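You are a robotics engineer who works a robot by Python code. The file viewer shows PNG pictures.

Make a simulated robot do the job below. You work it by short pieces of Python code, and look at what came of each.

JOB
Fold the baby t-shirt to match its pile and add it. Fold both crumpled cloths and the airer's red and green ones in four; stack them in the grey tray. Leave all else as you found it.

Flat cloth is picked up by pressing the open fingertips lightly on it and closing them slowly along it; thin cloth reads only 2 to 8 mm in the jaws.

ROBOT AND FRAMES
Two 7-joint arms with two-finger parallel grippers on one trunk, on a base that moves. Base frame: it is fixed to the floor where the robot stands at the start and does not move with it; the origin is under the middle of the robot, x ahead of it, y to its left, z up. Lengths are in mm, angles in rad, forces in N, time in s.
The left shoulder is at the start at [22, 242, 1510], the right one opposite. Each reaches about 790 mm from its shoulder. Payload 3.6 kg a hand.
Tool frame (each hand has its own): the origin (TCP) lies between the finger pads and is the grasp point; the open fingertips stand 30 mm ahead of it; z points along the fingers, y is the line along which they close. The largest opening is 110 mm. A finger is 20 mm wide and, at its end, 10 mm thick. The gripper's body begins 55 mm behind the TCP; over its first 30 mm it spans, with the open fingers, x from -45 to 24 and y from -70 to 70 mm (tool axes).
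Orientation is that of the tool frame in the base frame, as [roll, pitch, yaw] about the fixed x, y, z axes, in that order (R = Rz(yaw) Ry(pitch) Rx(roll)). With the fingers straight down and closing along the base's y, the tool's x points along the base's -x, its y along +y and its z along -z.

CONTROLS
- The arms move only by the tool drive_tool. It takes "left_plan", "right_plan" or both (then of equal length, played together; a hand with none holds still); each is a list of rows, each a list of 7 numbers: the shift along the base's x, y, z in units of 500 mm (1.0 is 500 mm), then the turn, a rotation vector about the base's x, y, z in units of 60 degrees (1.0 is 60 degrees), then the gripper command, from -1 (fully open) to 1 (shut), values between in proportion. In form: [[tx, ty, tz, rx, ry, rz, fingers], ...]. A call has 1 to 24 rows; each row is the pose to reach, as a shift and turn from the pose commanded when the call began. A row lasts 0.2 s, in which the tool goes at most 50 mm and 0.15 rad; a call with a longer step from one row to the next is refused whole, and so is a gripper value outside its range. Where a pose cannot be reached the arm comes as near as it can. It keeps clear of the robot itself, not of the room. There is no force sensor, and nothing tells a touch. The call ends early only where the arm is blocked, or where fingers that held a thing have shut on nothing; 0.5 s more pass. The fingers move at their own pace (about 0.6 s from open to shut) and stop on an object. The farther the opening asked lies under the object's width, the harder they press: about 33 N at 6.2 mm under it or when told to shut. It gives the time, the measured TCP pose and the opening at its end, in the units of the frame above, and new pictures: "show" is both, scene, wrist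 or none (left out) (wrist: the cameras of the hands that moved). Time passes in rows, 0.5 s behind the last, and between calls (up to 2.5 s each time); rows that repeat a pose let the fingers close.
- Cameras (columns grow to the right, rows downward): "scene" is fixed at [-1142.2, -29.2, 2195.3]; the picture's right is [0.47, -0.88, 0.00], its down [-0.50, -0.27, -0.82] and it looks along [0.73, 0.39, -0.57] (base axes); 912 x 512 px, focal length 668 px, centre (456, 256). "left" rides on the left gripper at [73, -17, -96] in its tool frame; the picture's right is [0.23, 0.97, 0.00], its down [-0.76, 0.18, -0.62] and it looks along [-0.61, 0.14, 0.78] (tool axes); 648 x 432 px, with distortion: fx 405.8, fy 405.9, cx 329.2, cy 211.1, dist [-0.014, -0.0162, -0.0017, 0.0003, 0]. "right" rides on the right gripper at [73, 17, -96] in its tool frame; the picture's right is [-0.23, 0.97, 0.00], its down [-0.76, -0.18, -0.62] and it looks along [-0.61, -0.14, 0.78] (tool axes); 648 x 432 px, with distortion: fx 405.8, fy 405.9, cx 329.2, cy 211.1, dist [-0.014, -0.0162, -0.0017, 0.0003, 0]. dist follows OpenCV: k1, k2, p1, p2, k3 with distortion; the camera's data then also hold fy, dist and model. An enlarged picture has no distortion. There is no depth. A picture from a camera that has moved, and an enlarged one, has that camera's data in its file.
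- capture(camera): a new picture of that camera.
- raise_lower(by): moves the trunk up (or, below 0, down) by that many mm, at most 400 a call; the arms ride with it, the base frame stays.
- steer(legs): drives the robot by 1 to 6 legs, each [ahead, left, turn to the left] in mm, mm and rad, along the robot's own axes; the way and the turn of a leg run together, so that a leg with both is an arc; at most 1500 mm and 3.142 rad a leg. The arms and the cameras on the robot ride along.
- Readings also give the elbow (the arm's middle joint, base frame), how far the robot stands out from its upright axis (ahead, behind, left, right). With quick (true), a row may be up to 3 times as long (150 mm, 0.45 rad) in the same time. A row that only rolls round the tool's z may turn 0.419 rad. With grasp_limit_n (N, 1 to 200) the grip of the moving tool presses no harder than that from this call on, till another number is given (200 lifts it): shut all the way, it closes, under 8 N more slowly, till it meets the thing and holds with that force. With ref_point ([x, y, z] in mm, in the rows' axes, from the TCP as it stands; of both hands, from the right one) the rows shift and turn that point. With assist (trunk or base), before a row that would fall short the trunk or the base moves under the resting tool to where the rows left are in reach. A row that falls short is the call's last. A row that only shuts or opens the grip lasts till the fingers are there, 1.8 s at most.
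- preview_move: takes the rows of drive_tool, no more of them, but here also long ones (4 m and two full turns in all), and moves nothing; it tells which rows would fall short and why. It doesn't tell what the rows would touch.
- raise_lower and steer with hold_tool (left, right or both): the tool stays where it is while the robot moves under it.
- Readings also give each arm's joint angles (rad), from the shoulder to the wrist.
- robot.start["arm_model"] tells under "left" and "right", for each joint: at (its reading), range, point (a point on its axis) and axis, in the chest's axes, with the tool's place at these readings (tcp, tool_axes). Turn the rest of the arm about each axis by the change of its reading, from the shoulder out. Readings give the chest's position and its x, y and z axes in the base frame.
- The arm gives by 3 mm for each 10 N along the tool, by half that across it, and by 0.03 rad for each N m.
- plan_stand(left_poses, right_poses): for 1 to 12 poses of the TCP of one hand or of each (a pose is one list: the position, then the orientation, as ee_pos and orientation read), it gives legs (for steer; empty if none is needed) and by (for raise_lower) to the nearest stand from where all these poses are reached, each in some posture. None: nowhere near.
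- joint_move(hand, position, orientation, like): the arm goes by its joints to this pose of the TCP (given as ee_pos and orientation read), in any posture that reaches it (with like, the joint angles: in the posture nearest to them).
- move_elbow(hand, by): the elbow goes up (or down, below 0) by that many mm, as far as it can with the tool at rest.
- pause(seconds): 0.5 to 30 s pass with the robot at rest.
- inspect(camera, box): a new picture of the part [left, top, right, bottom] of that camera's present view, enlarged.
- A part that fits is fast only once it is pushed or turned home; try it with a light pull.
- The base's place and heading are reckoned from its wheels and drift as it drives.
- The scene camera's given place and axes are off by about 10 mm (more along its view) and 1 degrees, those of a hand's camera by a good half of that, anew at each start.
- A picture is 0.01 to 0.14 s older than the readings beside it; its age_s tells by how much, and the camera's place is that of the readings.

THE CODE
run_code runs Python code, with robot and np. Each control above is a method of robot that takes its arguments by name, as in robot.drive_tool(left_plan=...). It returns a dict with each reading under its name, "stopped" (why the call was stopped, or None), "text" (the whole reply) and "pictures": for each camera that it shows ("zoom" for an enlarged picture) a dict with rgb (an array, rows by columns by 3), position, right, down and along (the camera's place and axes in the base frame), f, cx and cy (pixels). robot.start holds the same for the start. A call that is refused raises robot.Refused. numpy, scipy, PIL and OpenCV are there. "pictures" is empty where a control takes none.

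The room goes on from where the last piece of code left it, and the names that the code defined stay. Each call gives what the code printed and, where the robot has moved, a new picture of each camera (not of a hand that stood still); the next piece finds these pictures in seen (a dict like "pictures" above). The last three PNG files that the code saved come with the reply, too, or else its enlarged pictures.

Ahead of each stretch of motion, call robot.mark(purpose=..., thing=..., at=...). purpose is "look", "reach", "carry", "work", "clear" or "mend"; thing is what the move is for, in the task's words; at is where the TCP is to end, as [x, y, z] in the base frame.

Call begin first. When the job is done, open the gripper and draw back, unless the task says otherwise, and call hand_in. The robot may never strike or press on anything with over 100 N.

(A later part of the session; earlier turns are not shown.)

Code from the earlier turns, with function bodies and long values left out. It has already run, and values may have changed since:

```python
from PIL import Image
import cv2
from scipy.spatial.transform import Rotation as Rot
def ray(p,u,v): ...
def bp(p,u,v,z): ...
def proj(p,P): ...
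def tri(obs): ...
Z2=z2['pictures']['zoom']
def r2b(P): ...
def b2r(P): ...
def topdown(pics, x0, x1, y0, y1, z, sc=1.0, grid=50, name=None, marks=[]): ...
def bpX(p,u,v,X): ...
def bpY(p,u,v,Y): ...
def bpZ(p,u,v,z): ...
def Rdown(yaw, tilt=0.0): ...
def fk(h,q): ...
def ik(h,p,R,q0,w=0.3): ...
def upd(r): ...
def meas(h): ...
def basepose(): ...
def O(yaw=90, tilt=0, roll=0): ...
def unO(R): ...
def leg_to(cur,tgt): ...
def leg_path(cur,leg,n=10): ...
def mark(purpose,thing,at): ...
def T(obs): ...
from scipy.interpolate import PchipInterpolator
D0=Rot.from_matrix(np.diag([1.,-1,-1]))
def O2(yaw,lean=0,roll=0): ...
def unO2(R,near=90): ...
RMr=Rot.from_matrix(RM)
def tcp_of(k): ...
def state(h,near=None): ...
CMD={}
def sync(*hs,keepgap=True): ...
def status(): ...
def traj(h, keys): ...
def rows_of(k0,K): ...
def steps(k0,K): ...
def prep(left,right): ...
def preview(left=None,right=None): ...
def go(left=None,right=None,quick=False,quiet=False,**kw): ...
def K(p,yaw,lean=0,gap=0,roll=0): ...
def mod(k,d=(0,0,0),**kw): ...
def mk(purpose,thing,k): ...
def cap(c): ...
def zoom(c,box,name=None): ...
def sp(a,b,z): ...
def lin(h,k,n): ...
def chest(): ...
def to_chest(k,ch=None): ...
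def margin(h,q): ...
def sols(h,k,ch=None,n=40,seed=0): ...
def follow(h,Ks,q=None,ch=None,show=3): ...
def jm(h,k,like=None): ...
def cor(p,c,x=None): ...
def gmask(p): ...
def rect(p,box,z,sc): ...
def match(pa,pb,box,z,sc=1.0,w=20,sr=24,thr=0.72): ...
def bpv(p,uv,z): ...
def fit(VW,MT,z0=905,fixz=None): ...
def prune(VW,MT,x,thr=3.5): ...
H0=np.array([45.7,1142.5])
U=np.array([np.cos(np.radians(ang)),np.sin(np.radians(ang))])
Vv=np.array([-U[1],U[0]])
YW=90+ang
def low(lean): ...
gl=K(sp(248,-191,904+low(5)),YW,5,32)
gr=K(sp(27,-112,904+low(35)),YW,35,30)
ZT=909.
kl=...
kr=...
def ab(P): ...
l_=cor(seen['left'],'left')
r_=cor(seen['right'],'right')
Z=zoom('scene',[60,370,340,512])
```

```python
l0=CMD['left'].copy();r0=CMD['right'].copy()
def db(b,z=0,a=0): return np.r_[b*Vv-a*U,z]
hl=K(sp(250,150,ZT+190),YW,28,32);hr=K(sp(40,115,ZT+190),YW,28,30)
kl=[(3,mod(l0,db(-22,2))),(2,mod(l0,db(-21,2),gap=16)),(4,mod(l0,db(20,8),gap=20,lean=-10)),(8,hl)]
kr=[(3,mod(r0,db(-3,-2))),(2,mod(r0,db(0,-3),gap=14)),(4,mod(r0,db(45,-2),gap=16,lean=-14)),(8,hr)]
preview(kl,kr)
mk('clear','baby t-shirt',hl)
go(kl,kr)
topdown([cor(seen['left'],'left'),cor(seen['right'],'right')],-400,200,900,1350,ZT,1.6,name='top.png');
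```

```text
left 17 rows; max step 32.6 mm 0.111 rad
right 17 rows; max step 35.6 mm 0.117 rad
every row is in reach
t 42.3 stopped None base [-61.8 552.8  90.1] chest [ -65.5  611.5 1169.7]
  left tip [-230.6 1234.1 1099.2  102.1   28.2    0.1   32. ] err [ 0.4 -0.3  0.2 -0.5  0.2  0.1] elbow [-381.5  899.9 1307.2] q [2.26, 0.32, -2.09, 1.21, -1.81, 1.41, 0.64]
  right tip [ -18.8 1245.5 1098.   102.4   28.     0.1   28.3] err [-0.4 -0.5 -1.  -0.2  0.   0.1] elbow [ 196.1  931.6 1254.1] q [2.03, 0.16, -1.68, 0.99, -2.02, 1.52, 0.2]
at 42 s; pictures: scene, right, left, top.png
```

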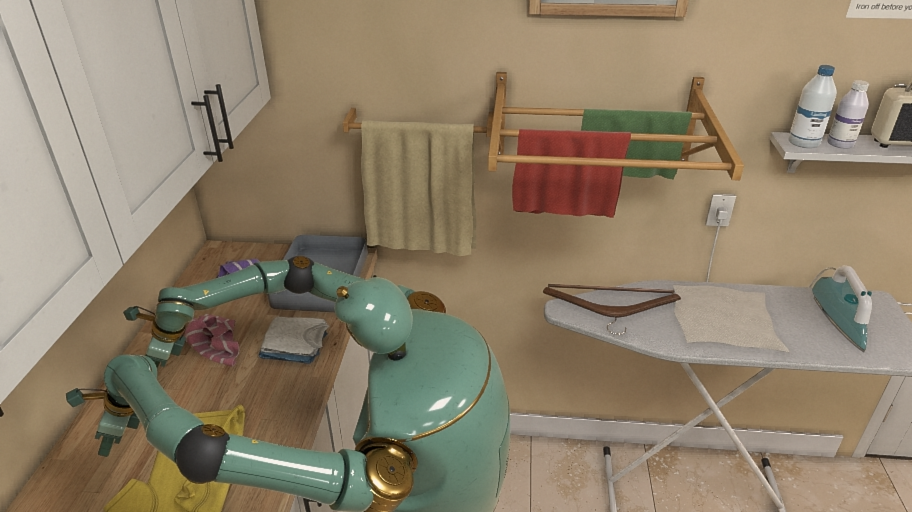

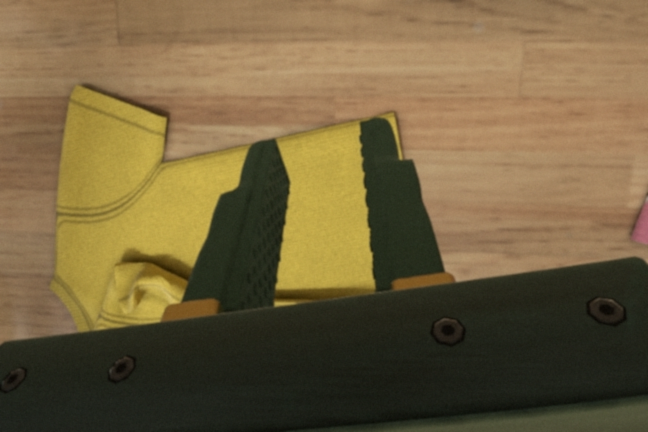

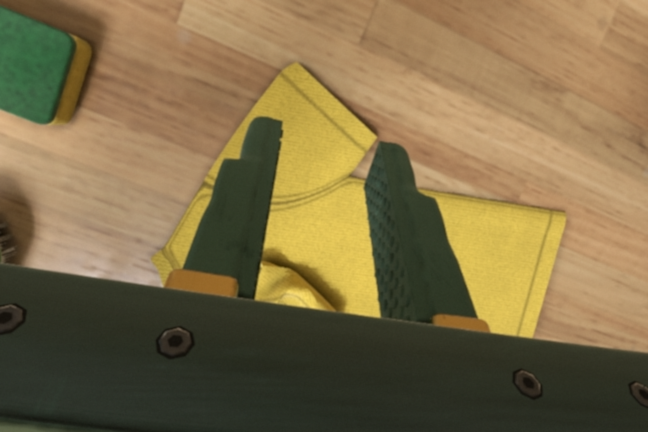

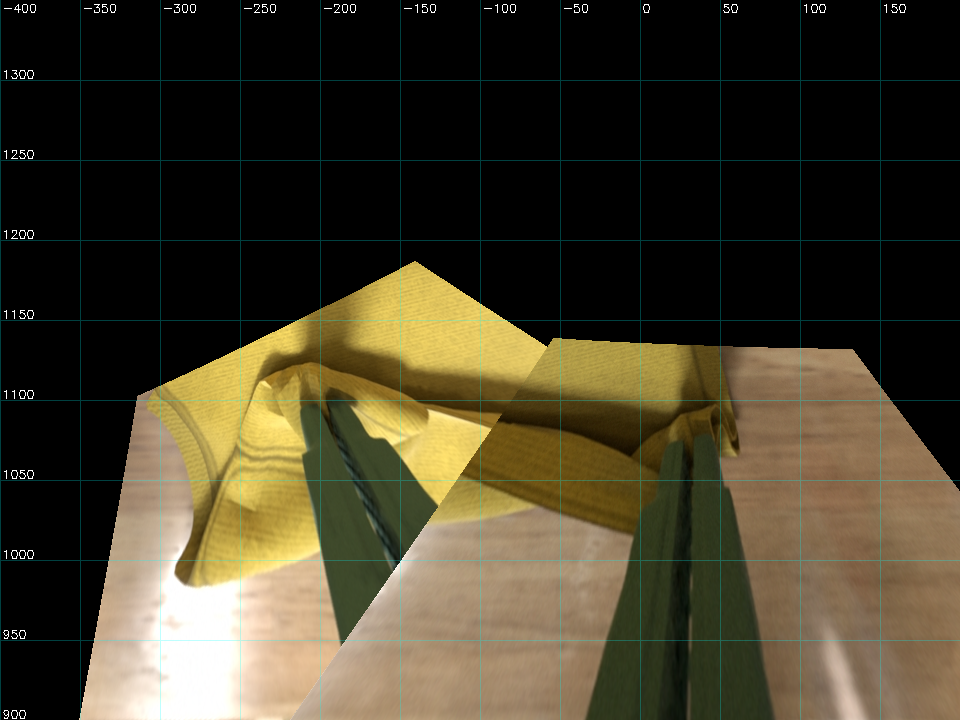

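```python
l_=cor(seen['left'],'left');r_=cor(seen['right'],'right')
topdown([r_],-400,200,900,1350,ZT,1.6,name='top.png');
zoom('scene',[130,395,300,512],'a.png')
zoom('right',[40,220,220,340],'b.png')
for nm,p,u,v in(('cuff top',r_,80,84),('cuff top',l_,298,62),('cuff bot',r_,168,117),('cuff bot',l_,378,138),('hem',r_,397,111),('hem',l_,566,213),('neck',r_,50,284),('neck',l_,153,258)):
    print(nm,ab(bpZ(p,u,v,ZT+1)))
```

```text
cuff top [258.4 201.9]
cuff top [265.5 210.9]
cuff bot [187.4 160. ]
cuff bot [191.2 165.4]
hem [ -0.4 128.5]
hem [  6.  131.5]
neck [348.   31.9]
neck [356.1  37.3]
at 42 s; pictures: top.png, a.png, b.png
```

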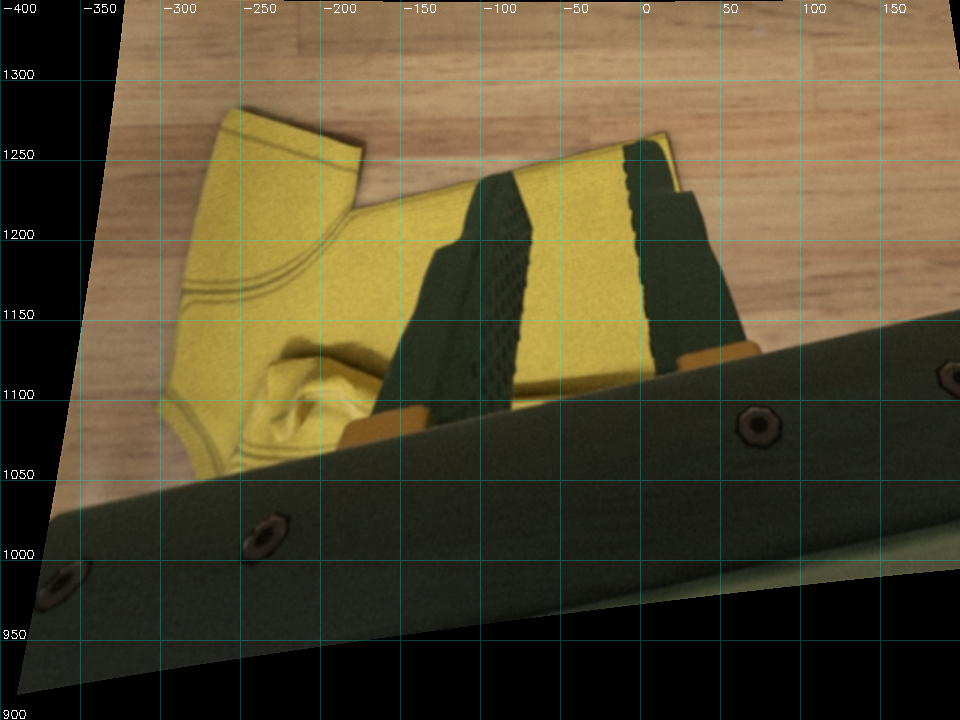

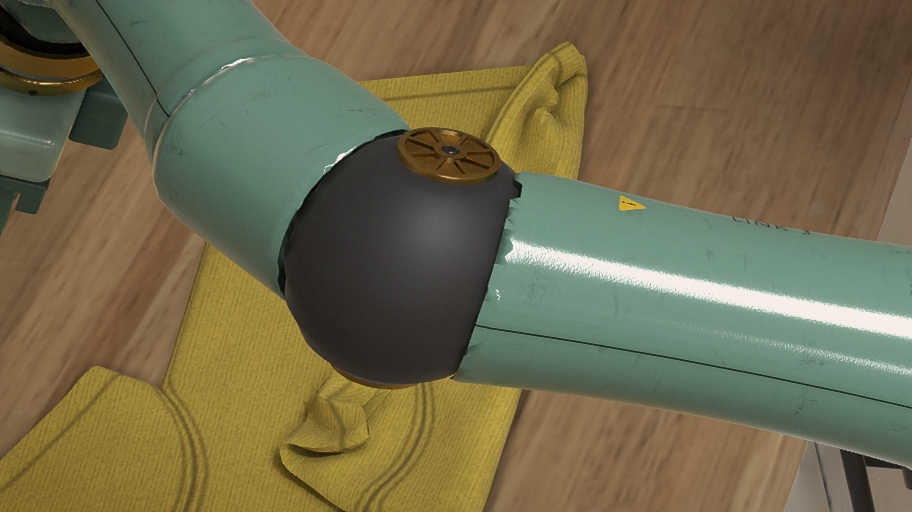

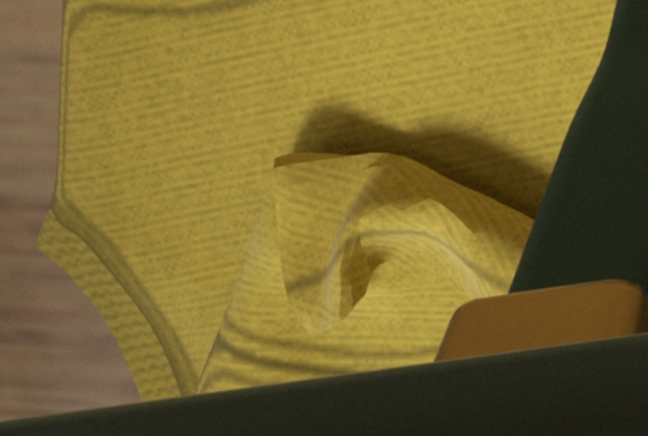

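```python
zs_=zoom('scene',[170,450,240,512],'a.png');zr_=cor(zoom('right',[40,220,220,340],'b.png'),'right');zl_=cor(zoom('left',[220,230,370,330],'c.png'),'left')
```

```text
at 42 s; pictures: a.png, b.png, c.png
```

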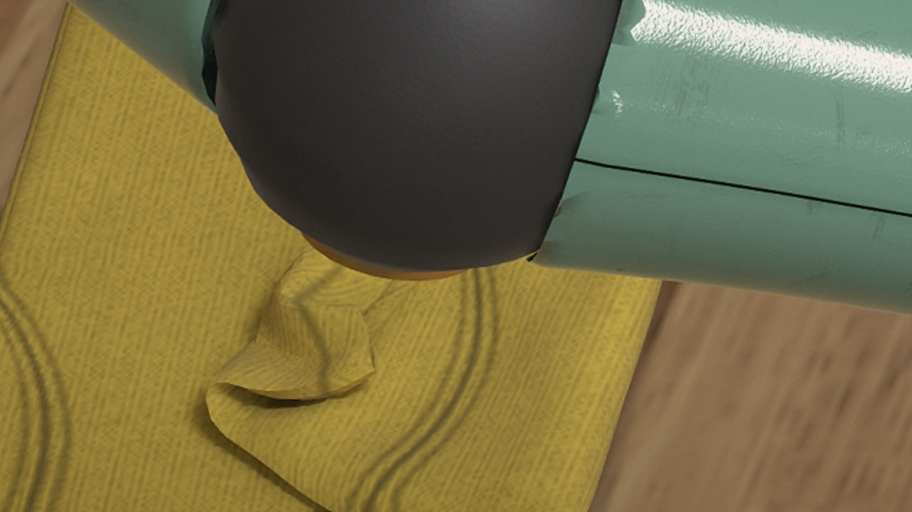

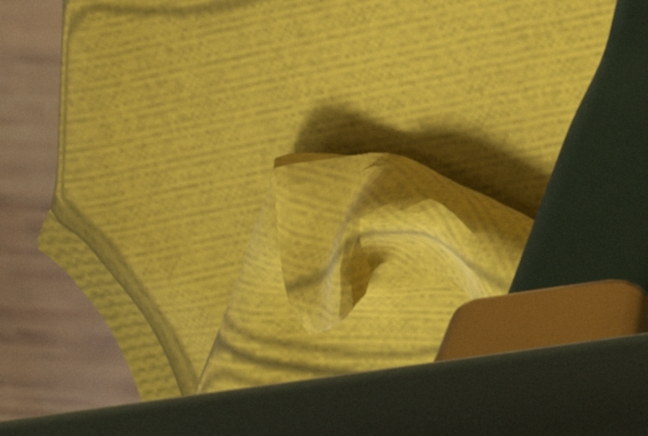

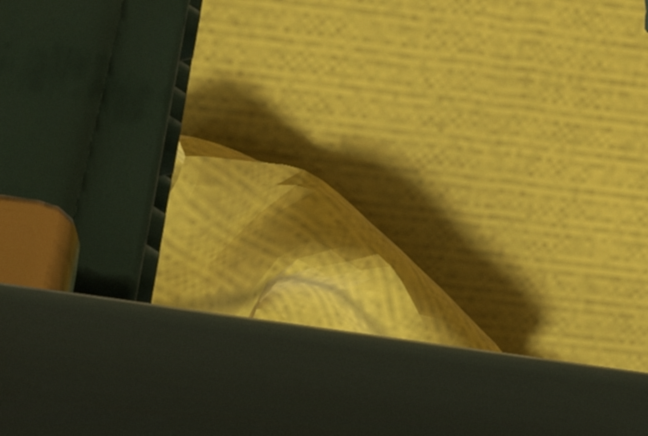

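```python
for o in ([(zr_,378,167),(zl_,302,171)],[(zr_,440,200),(zl_,380,256)],[(zr_,275,165),(zl_,185,155)]):
    P,e=T(o);print(ab(P),P[2]-ZT,e)
print('tip',ab(bpZ(zr_,320,330,ZT+14)))
# scene offset from the far hem corner
off=ab(bpZ(Z2,345,201,ZT))-np.array([0,131.5]);print(off)
for u,v in((662,282),(590,510)): print('fold',ab(bpZ(zs_,u,v,ZT+5))-off)
Zx=zoom('scene',[130,395,300,512])
for u,v in((590,90),(582,165),(570,42),(528,68),(492,130)): print('hem end',ab(bpZ(Zx,u,v,ZT+8))-off)
```

```text
[244.6  39.7] 1.5102664503696133 [4.1, 4.1]
[226.9  28.3] 7.4362432867656025 [2.4, 2.4]
[267.7  44.2] 8.945879436374298 [2.2, 2.2]
tip [265.6  -1.9]
[ -3.8 -18.3]
fold [231.4 -59.6]
fold [301.7 -51.3]
hem end [ 30.3 -69.6]
hem end [ 85.9 -72.2]
hem end [ -8.8 -53.3]
hem end [  8.6 -31.9]
hem end [ 53.5 -18.5]
at 42 s; pictures: 057_zoom.png
```

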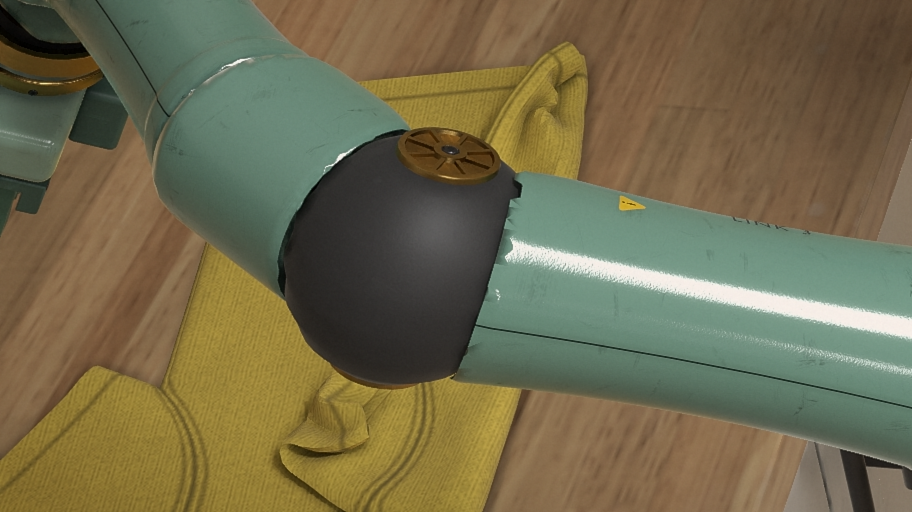

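```python
g=K(sp(264,0,ZT+50),YW,50,30)
kl=lin('left',g,8)
preview(kl)
mk('mend','baby t-shirt',g)
go(kl)
lp=cor(cap('left'),'left')
def draw(p,P,name,lab=None):
    im=np.ascontiguousarray(p['rgb']).copy()
    for i,q in enumerate(np.atleast_2d(proj(p,r2b(np.array(P))))):
        cv2.circle(im,(int(q[0]),int(q[1])),3,(255,0,255),-1)
        if lab: cv2.putText(im,str(lab[i]),(int(q[0])+4,int(q[1])),0,.4,(255,255,255),1)
    Image.fromarray(im).save(name)
```

```text
left 8 rows; max step 31.9 mm 0.056 rad
every row is in reach
t 44.3 stopped None base [-61.8 552.8  90.1] chest [ -65.4  611.8 1169.6]
  left tip [-212.6 1084.8  959.1  102.8   50.    -0.2   32. ] err [-0.7 -0.1  0.1  0.2  0.  -0.2] elbow [-391.9  904.1 1292.9] q [2.23, 0.34, -2.35, 2.2, -2.8, 1.54, 1.86]
  right tip [ -18.5 1246.3 1098.2  102.5   28.     0.1   28.3] err [-0.1  0.3 -0.8 -0.1 -0.   0.1] elbow [ 196.1  931.6 1254.1] q [2.03, 0.16, -1.68, 0.99, -2.02, 1.52, 0.2]
at 44 s; pictures: scene, left
```

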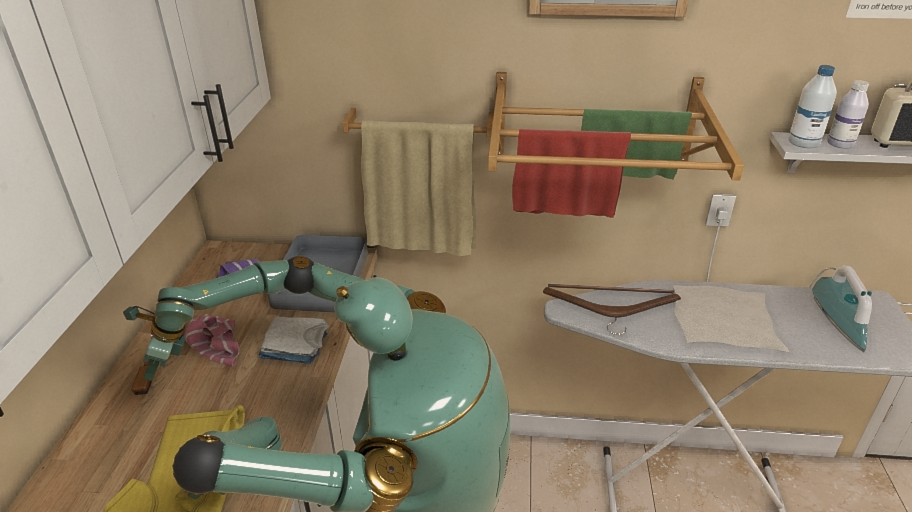

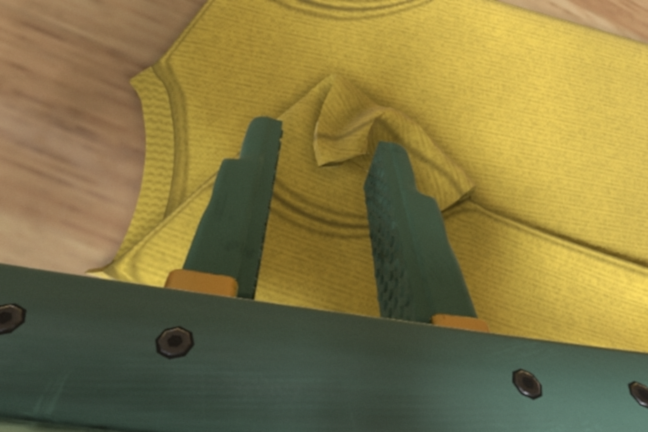

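```python
for nm,u,v,z in(('tip',318,166,14),('tip r',366,152,14),('bend',333,75,15),('neck far',130,81,1),('neck near',85,272,2),('cuff bot',474,190,8),('seam',645,268,6)):
    print(nm,ab(bpZ(lp,u,v,ZT+z)))
P,e=T([(lp,318,166),(zr_,314,331)]);print(ab(P),P[2]-ZT,e)
P,e=T([(lp,333,75),(zl_,183,140)]);print(ab(P),P[2]-ZT,e)
```

```text
tip [266.    7.9]
tip r [245.2  18.6]
bend [265.2  52.3]
neck far [355.5  36.1]
neck near [353.7 -50.9]
cuff bot [188.   12.2]
seam [ 86.9 -12. ]
[264.7   2.9] 20.65663857159825 [3.4, 3.4]
[266.8  51.6] 16.41704221172199 [1.5, 1.5]
at 44 s; pictures: none, as the robot has not moved
```

```python
g=K(sp(260,18,ZT+17),YW,50,30)
mk('mend','baby t-shirt',g)
go([(4,g),(4,mod(g,db(1),gap=0)),(2,mod(g,db(1.5,0.5),gap=0))])
zoom('left',[220,40,460,200],'a.png')
```

```text
t 48.2 stopped None base [-61.8 552.8  90.1] chest [ -65.6  613.4 1164.6]
  left tip [-212.2 1104.7  926.6  102.6   50.     0.     2.9] err [ 0.1 -0.1  0.1  0.   0.   0. ] elbow [-383.3  915.6 1268.1] q [2.17, 0.31, -2.39, 2.11, -2.84, 1.49, 1.89]
  right tip [ -18.4 1246.3 1098.2  102.5   28.     0.1   28.3] err [-0.   0.3 -0.8 -0.1 -0.   0.1] elbow [ 196.2  931.8 1251.9] q [2.04, 0.16, -1.68, 0.99, -2.02, 1.53, 0.19]
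at 48 s; pictures: scene, left, a.png
```

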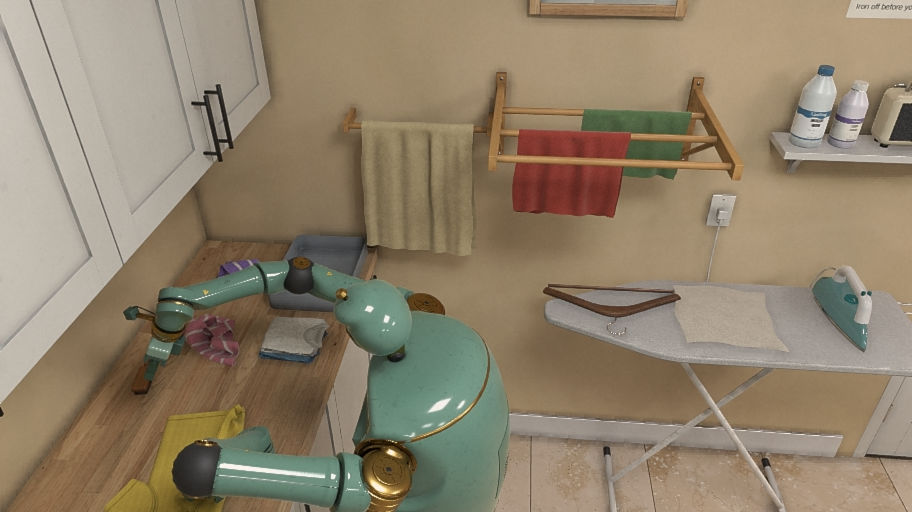

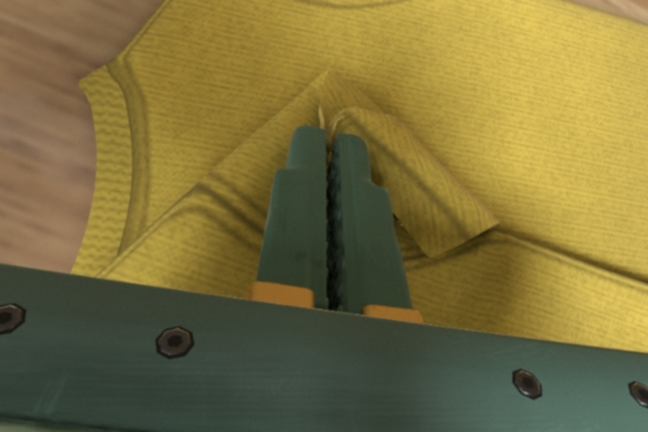

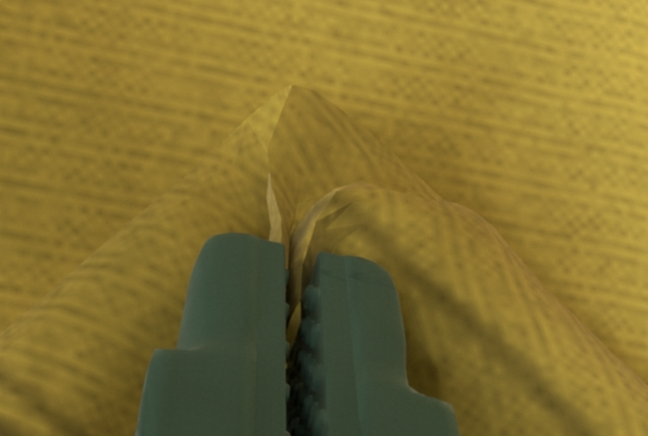

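```python
kl=[(3,K(sp(258,-20,ZT+75),YW,42)),(4,K(sp(256,-88,ZT+106),YW,18)),(4,K(sp(256,-40,ZT+80),YW,-10)),(5,K(sp(256,8,ZT+26),YW,-30))]
preview(kl)
mk('mend','baby t-shirt',kl[-1][1])
go(kl)
zoom('scene',[130,395,300,512],'a.png')
```

```text
left 16 rows; max step 26.4 mm 0.133 rad
every row is in reach
t 51.8 stopped None base [-61.8 552.8  90.1] chest [ -65.6  613.7 1164.5]
  left tip [-205.9 1094.9  934.6  102.6  -30.    -0.1    2.9] err [-0.1  0.5 -0.4  0.  -0.  -0.1] elbow [-339.9  941.8 1193.1] q [1.9, 0.18, -2.18, 0.8, -1.41, 2.08, -0.03]
  right tip [ -18.5 1246.5 1098.1  102.5   28.     0.1   28.3] err [-0.   0.5 -0.9 -0.1 -0.   0.1] elbow [ 196.2  931.8 1251.9] q [2.04, 0.16, -1.68, 0.99, -2.02, 1.53, 0.19]
at 52 s; pictures: scene, left, a.png
```

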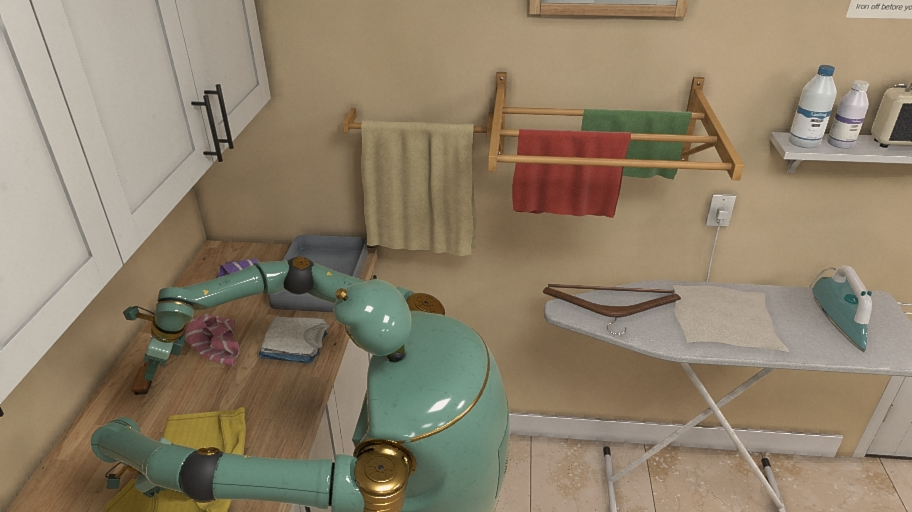

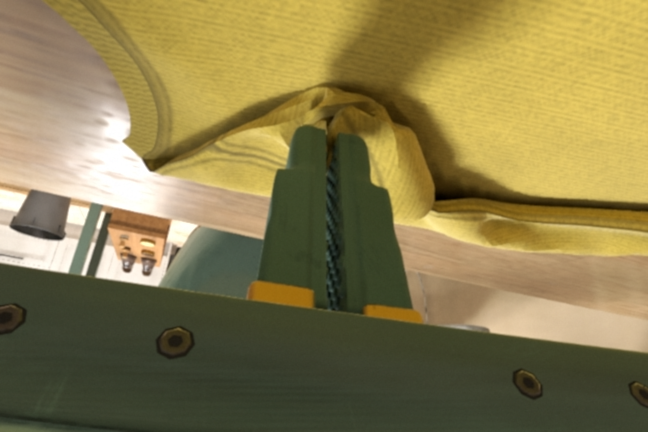

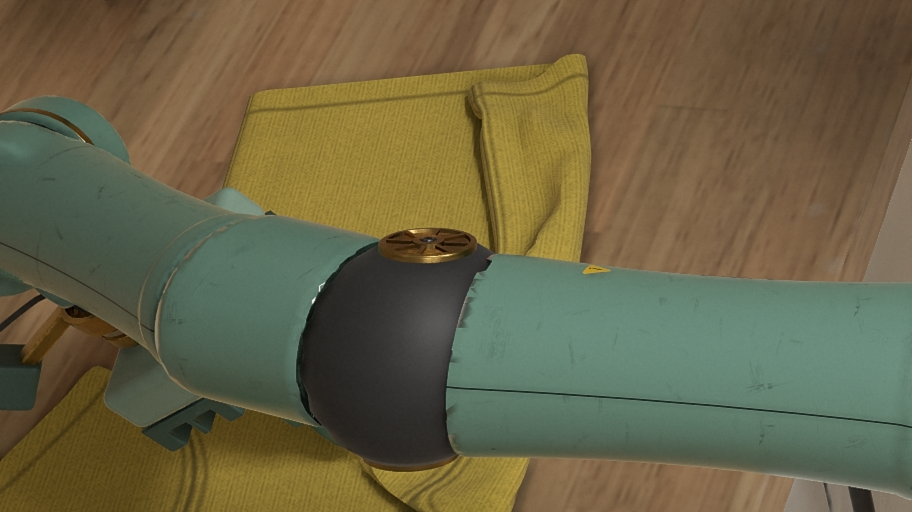

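```python
lp=cor(cap('left'),'left');Zx=zoom('scene',[130,395,300,512])
for nm,u,v,z in(('bend',325,87,8),('neck near',122,140,1),('fold',148,170,4),('fold',260,195,8),('fold',520,247,8),('fold',640,255,8),('cuff',430,210,8)):
    print(nm,ab(bpZ(lp,u,v,ZT+z)))
for u,v in((586,60),(590,150),(581,258),(528,460),(513,510),(472,92),(252,94),(97,366)): print(ab(bpZ(Zx,u,v,ZT+4))-off)
```

```text
bend [264.5  22.9]
neck near [350.8 -54.3]
fold [342.7 -77.7]
fold [282.  -76.7]
fold [113.8 -91.1]
fold [ 41.5 -71.9]
cuff [190.6 -58.5]
[  2.8 -63.2]
[ 71.9 -74.1]
[148.1 -78.9]
[273.8 -68.8]
[302.3 -65.6]
[19.3 -1.4]
[  4.6 123.6]
[186.7 162.4]
at 52 s; pictures: 070_zoom.png
```

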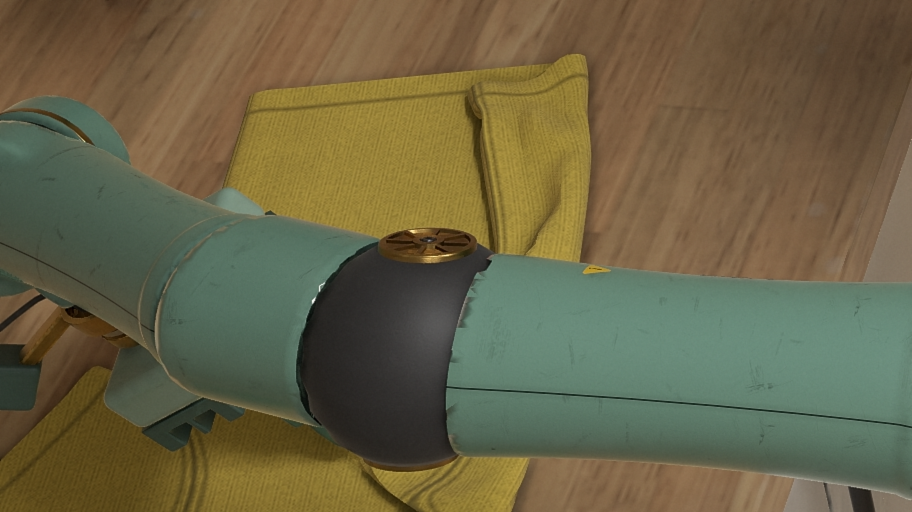

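```python
l0=CMD['left'].copy()
hl=K(sp(250,140,ZT+130),YW+50,10,26)
kl=[(3,mod(l0,db(20,0),lean=-32)),(2,mod(l0,db(23,-1),gap=16,lean=-32)),(3,mod(l0,db(55,12),gap=22,lean=-26)),(11,hl)]
preview(kl)
mk('clear','baby t-shirt',hl)
go(kl)
zoom('scene',[130,395,300,512],'a.png')
gl=K(sp(250,193,ZT),YW+90,0,24);gr=K(sp(16,118,ZT),YW-90,0,24)
preview(lin('left',gl,12),lin('right',gr,12))
def pose6(k):
    p,R=tcp_of(k);return [*map(float,r2b(p)),*map(float,(RMr*R).as_euler('xyz'))]
print(robot.plan_stand(left_poses=[pose6(gl)],right_poses=[pose6(gr)])['text'])
```

```text
left 19 rows; max step 13.1 mm 0.155 rad
left hand would fall short: row 6, 7, 8, 9, 10, 11, 12 (row 6: the arm is stretched; short by 6.0 mm and 0.017 rad; another posture of the arm reaches the last pose; with assist the robot looks for a place from which the rows are in reach)
Traceback (most recent call last):
  File "code32", line 7, in <module>
    go(kl)
    ~~^^^^
AssertionError: ('left', np.float64(13.118236868586958), 0.15549111938976237)
at 52 s; pictures: scene
```

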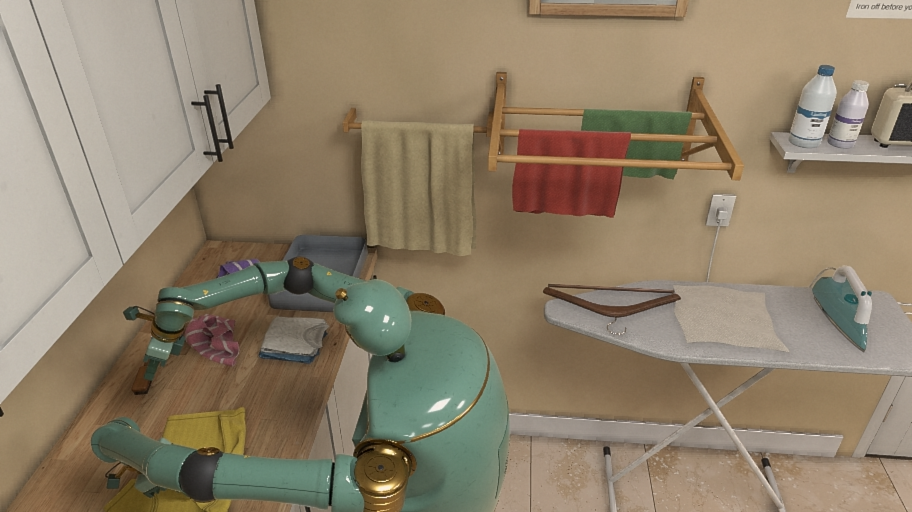

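```python
_go=go
def check(left=None,right=None):
    Ks,n=prep(left,right)
    idx=np.unique(np.linspace(0,n-1,min(n,24)).round().astype(int))
    return robot.preview_move(**{h+'_plan':rows_of(CMD[h],Ks[h][idx]) for h in Ks})['text']
def go(left=None,right=None,nocheck=False,**kw):
    if not nocheck:
        t=check(left,right)
        if 'every row is in reach' not in t: raise RuntimeError('not run: '+t)
    return _go(left,right,**kw)
def pose6(k):
    p,R=tcp_of(k);return [*map(float,r2b(p)),*map(float,(RMr*R).as_euler('xyz'))]
l0=CMD['left'].copy()
hl=K(sp(250,115,ZT+150),YW+30,12,26)
kl=[(3,mod(l0,db(18,0),lean=-29)),(2,mod(l0,db(21,-1),gap=16,lean=-28)),(3,mod(l0,db(48,14),gap=22,lean=-17)),(9,hl)]
mk('clear','baby t-shirt',hl)
go(kl)
zoom('scene',[130,395,300,512],'a.png')
gl=K(sp(250,193,ZT),YW+90,0,24);gr=K(sp(16,118,ZT),YW-90,0,24)
preview(lin('left',gl,12),lin('right',gr,12))
print(robot.plan_stand(left_poses=[pose6(gl)],right_poses=[pose6(gr)])['text'])
```

```text
t 55.7 stopped None base [-61.8 552.8  90.1] chest [ -65.6  613.5 1164.5]
  left tip [-223.5 1199.8 1059.3  132.3   12.3    0.    25.2] err [-0.1 -0.4  0.3 -0.3  0.3  0. ] elbow [-341.   916.1 1289.2] q [2.21, 0.18, -2.16, 0.98, -1.64, 1.7, 0.87]
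  right tip [ -18.5 1246.3 1098.1  102.5   28.     0.1   28.3] err [-0.1  0.3 -0.9 -0.1 -0.   0.1] elbow [ 196.2  931.8 1251.9] q [2.04, 0.16, -1.68, 0.99, -2.02, 1.53, 0.19]
left 12 rows; max step 16.9 mm 0.105 rad
right 12 rows; max step 18.9 mm 0.161 rad
left hand would fall short: row 6, 7, 8, 9, 10, 11, 12 (row 6: the arm is stretched; short by 6.0 mm and 0.035 rad; the last pose is in reach with the trunk moved by -150.0 mm; with assist the robot looks for a place from which the rows are in reach)
right hand would fall short: row 6, 7, 8, 9, 10, 11, 12 (row 6: the arm is stretched; short by 13.0 mm and 0.122 rad; the last pose is in reach with the trunk moved by -150.0 mm; with assist the robot looks for a place from which the rows are in reach)
legs: [[75.0, 75.0, 0.0]]
by: -100.0
at 56 s; pictures: scene, left, a.png
```

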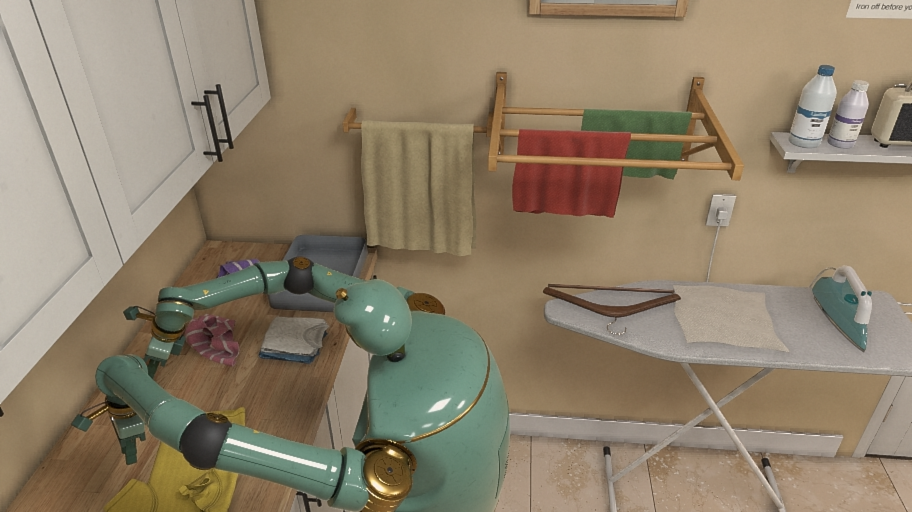

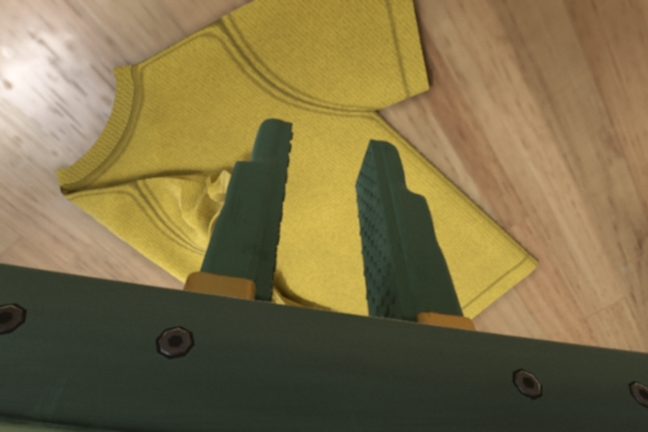

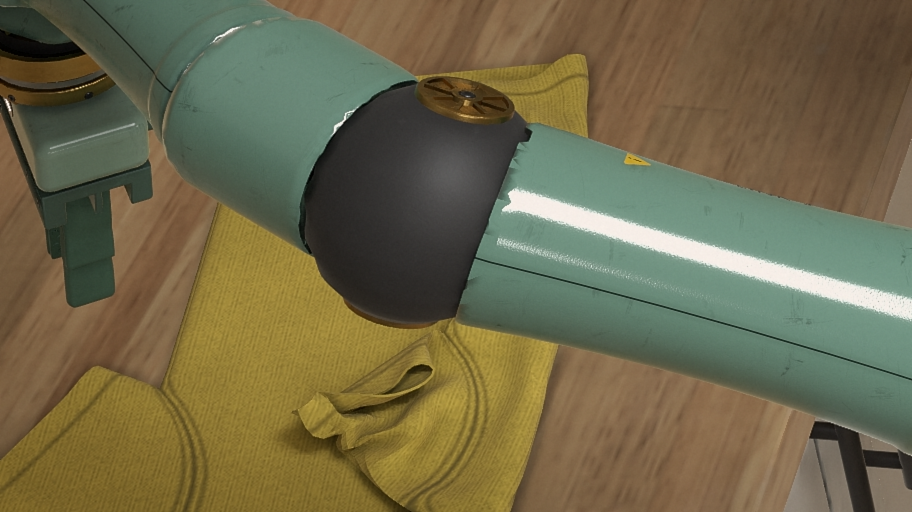

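```python
zs_=zoom('scene',[170,460,240,512],'a.png');zl_=cor(zoom('left',[40,130,300,303],'b.png'),'left');zr_=cor(zoom('right',[40,220,220,340],'c.png'),'right')
```

```text
at 56 s; pictures: a.png, b.png, c.png
```

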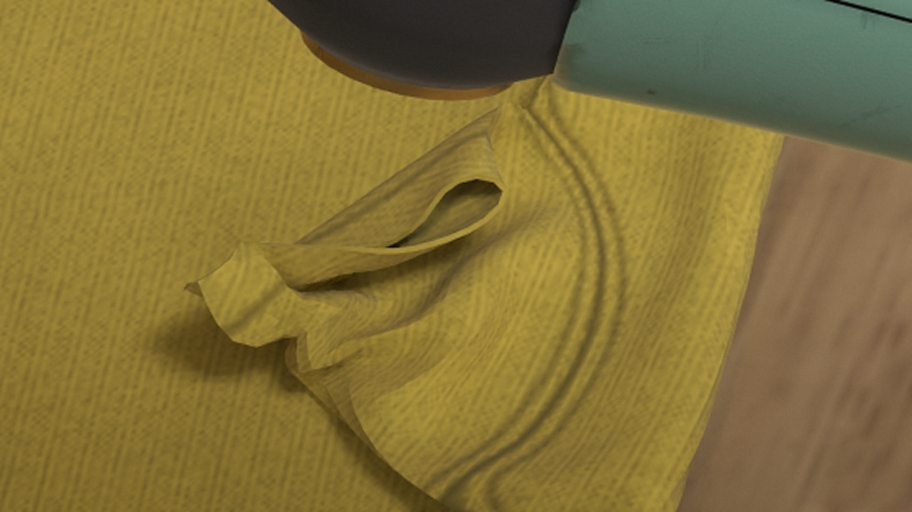

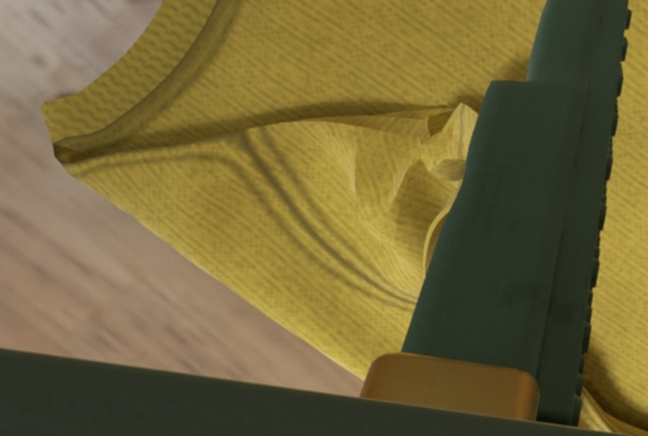

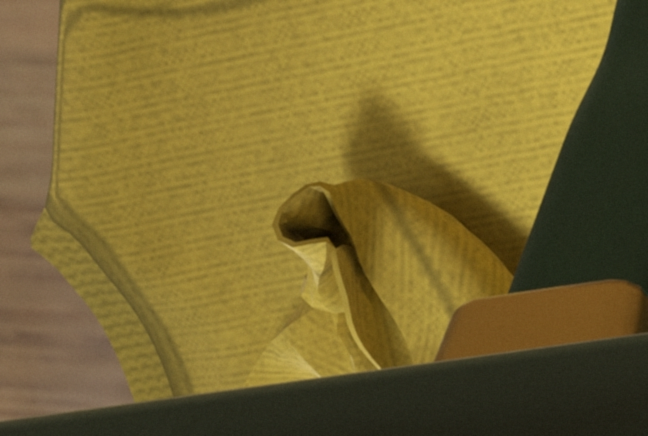

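```python
s0=K(sp(252,-42,ZT+16),80,-5,22);s1=K(sp(232,0,ZT+11),80,-10,22);s2=K(sp(208,55,ZT+11),80,-8,22)
hl=K(sp(250,150,ZT+200),135,22,24)
kl=[(6,mod(s0,(0,0,45),yaw=88)),(3,s0),(4,s1),(4,s2),(3,K(sp(215,85,ZT+50),88,3,24)),(7,hl)]
mk('mend','baby t-shirt',s2)
go(kl)
zoom('scene',[130,395,300,512],'a.png')
```

```text
Traceback (most recent call last):
  File "code35", line 6, in <module>
    go(kl)
    ~~^^^^
  File "code33", line 11, in go
    return _go(left,right,**kw)
AssertionError: ('left', np.float64(42.7243962348702), 0.19408438656103538)
at 56 s; pictures: scene
```

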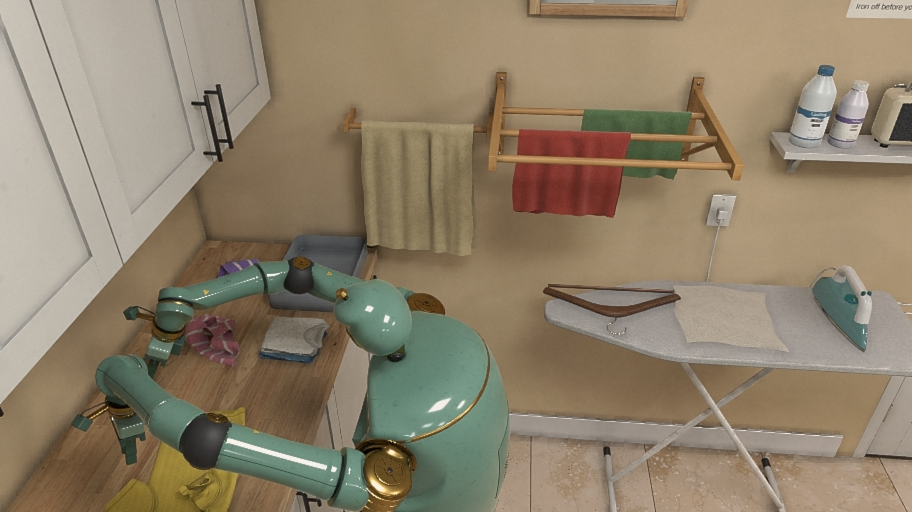

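```python
def dense(h,keys,m=10):
    if not isinstance(keys,list):
        V=np.vstack([CMD[h],keys]);ts=np.arange(len(V))
    else:
        ts=np.r_[0,np.cumsum([k[0] for k in keys])];V=np.array([CMD[h]]+[k[1] for k in keys],float)
    tt=np.arange(0,ts[-1]*m+1)/m
    out=PchipInterpolator(ts,V,axis=0)(tt);out[:,6]=np.interp(tt,ts,V[:,6]);return out
LIM=[48.,0.145]
def prep(left,right):
    Ds={h:dense(h,k) for h,k in(('left',left),('right',right)) if k is not None}
    n=max(len(D) for D in Ds.values())
    for h in Ds: Ds[h]=np.vstack([Ds[h],np.repeat(Ds[h][-1:],n-len(Ds[h]),0)])
    cost=np.full(n-1,0.1)
    for D in Ds.values():
        R=Rot.from_euler('ZYX',D[:,3:6]*[1,-1,1],degrees=True)*D0;p=D[:,:3]-30*R.apply([0,0,1])
        cost=np.maximum(cost,np.maximum(np.linalg.norm(np.diff(p,axis=0),axis=1)/LIM[0],(R[1:]*R[:-1].inv()).magnitude()/LIM[1]))
    c=np.r_[0,np.cumsum(cost)];N=int(np.ceil(c[-1]-1e-6));ti=np.interp(np.linspace(0,c[-1],N+1)[1:],c,np.arange(n))
    Ks={h:np.stack([np.interp(ti,np.arange(n),D[:,j]) for j in range(7)],1) for h,D in Ds.items()}
    for h in Ks:   # no small changes of a nearly shut grip
        g=Ks[h][:,6];prev=CMD[h][6]
        for i in range(N):
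            if g[i]<3.2: g[i]=0
            elif abs(g[i]-prev)<3.2 and min(g[i],prev)<14 and i<N-1: g[i]=prev
            prev=g[i]
    return Ks,N
mk('mend','baby t-shirt',s2)
go(kl)
zoom('scene',[130,395,300,512],'a.png')
```

```text
t 62.5 stopped None base [-61.8 552.8  90.1] chest [ -65.6  613.4 1164.5]
  left tip [-230.9 1234.6 1109.3  134.6   22.2    0.1   22.4] err [ 0.1  0.3  0.3 -0.4  0.2  0.1] elbow [-299.3  916.2 1294.1] q [2.23, 0.05, -2.21, 0.75, -1.73, 1.77, 0.78]
  right tip [ -18.4 1246.3 1098.2  102.5   28.     0.1   28.3] err [-0.   0.3 -0.8 -0.1 -0.   0.1] elbow [ 196.2  931.8 1251.9] q [2.04, 0.16, -1.68, 0.99, -2.02, 1.53, 0.19]
at 62 s; pictures: scene, left, a.png
```

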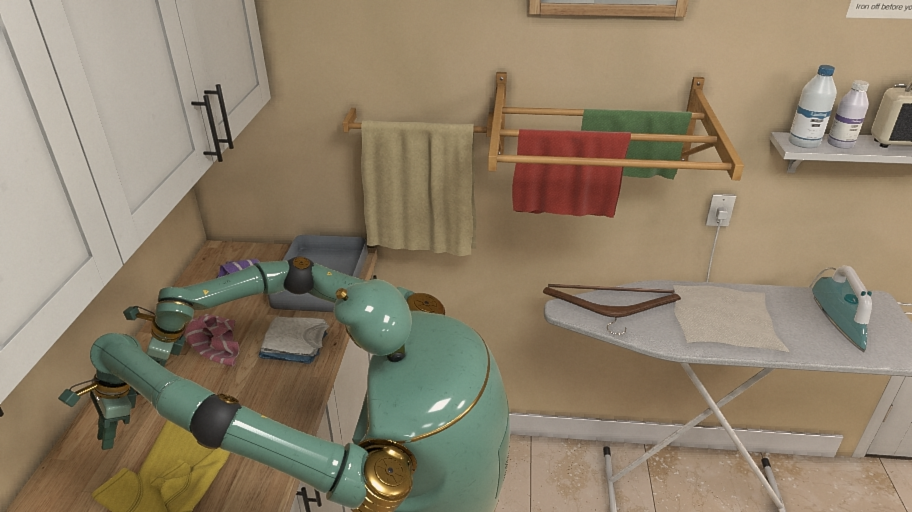

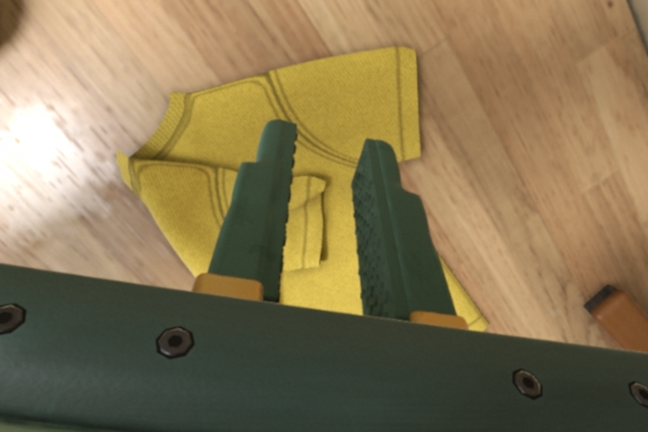

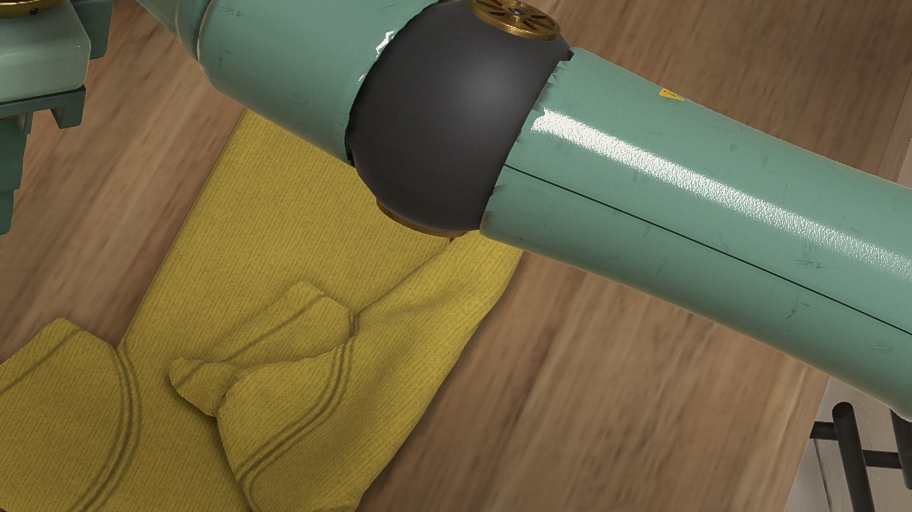

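```python
l_=cor(cap('left'),'left');r_=cor(cap('right'),'right');Zx=zoom('scene',[70,390,290,512])
a=topdown([l_],-350,120,980,1380,ZT+2,1.5);b=topdown([r_],-350,120,980,1380,ZT+2,1.5)
Image.fromarray(np.hstack([a,b])).save('top.png')
def shifted(p,d):
    q=dict(p);q['position']=np.array(p['position'])+r2b(d);return q
SOFF=np.r_[-(-off[0]*U+off[1]*Vv),0];print(SOFF)
topdown([shifted(Zx,SOFF)],-350,120,980,1380,ZT+2,1.5,name='a.png');
```

```text
[-7.7 17.   0. ]
at 62 s; pictures: top.png, a.png
```

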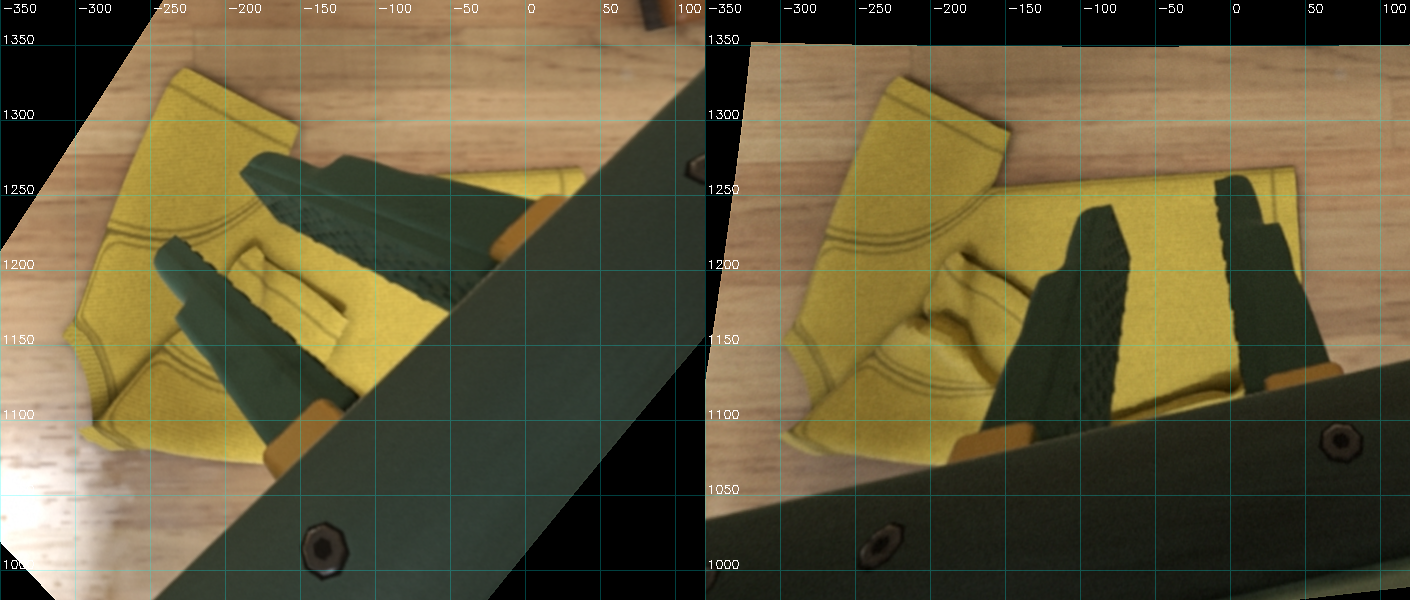

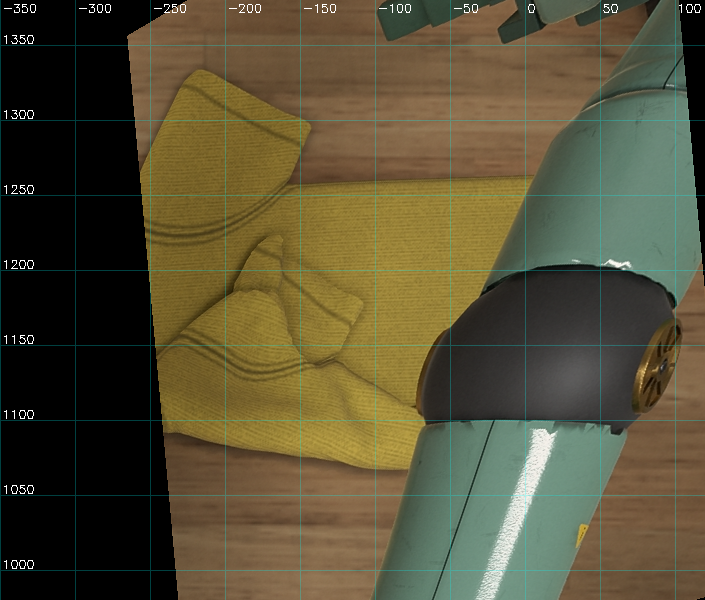

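```python
zl_=cor(zoom('left',[240,140,390,290],'a.png'),'left');zr_=cor(zoom('right',[90,150,240,320],'b.png'),'right');zs_=zoom('scene',[150,450,225,512],'c.png')
```

```text
at 62 s; pictures: a.png, b.png, c.png
```

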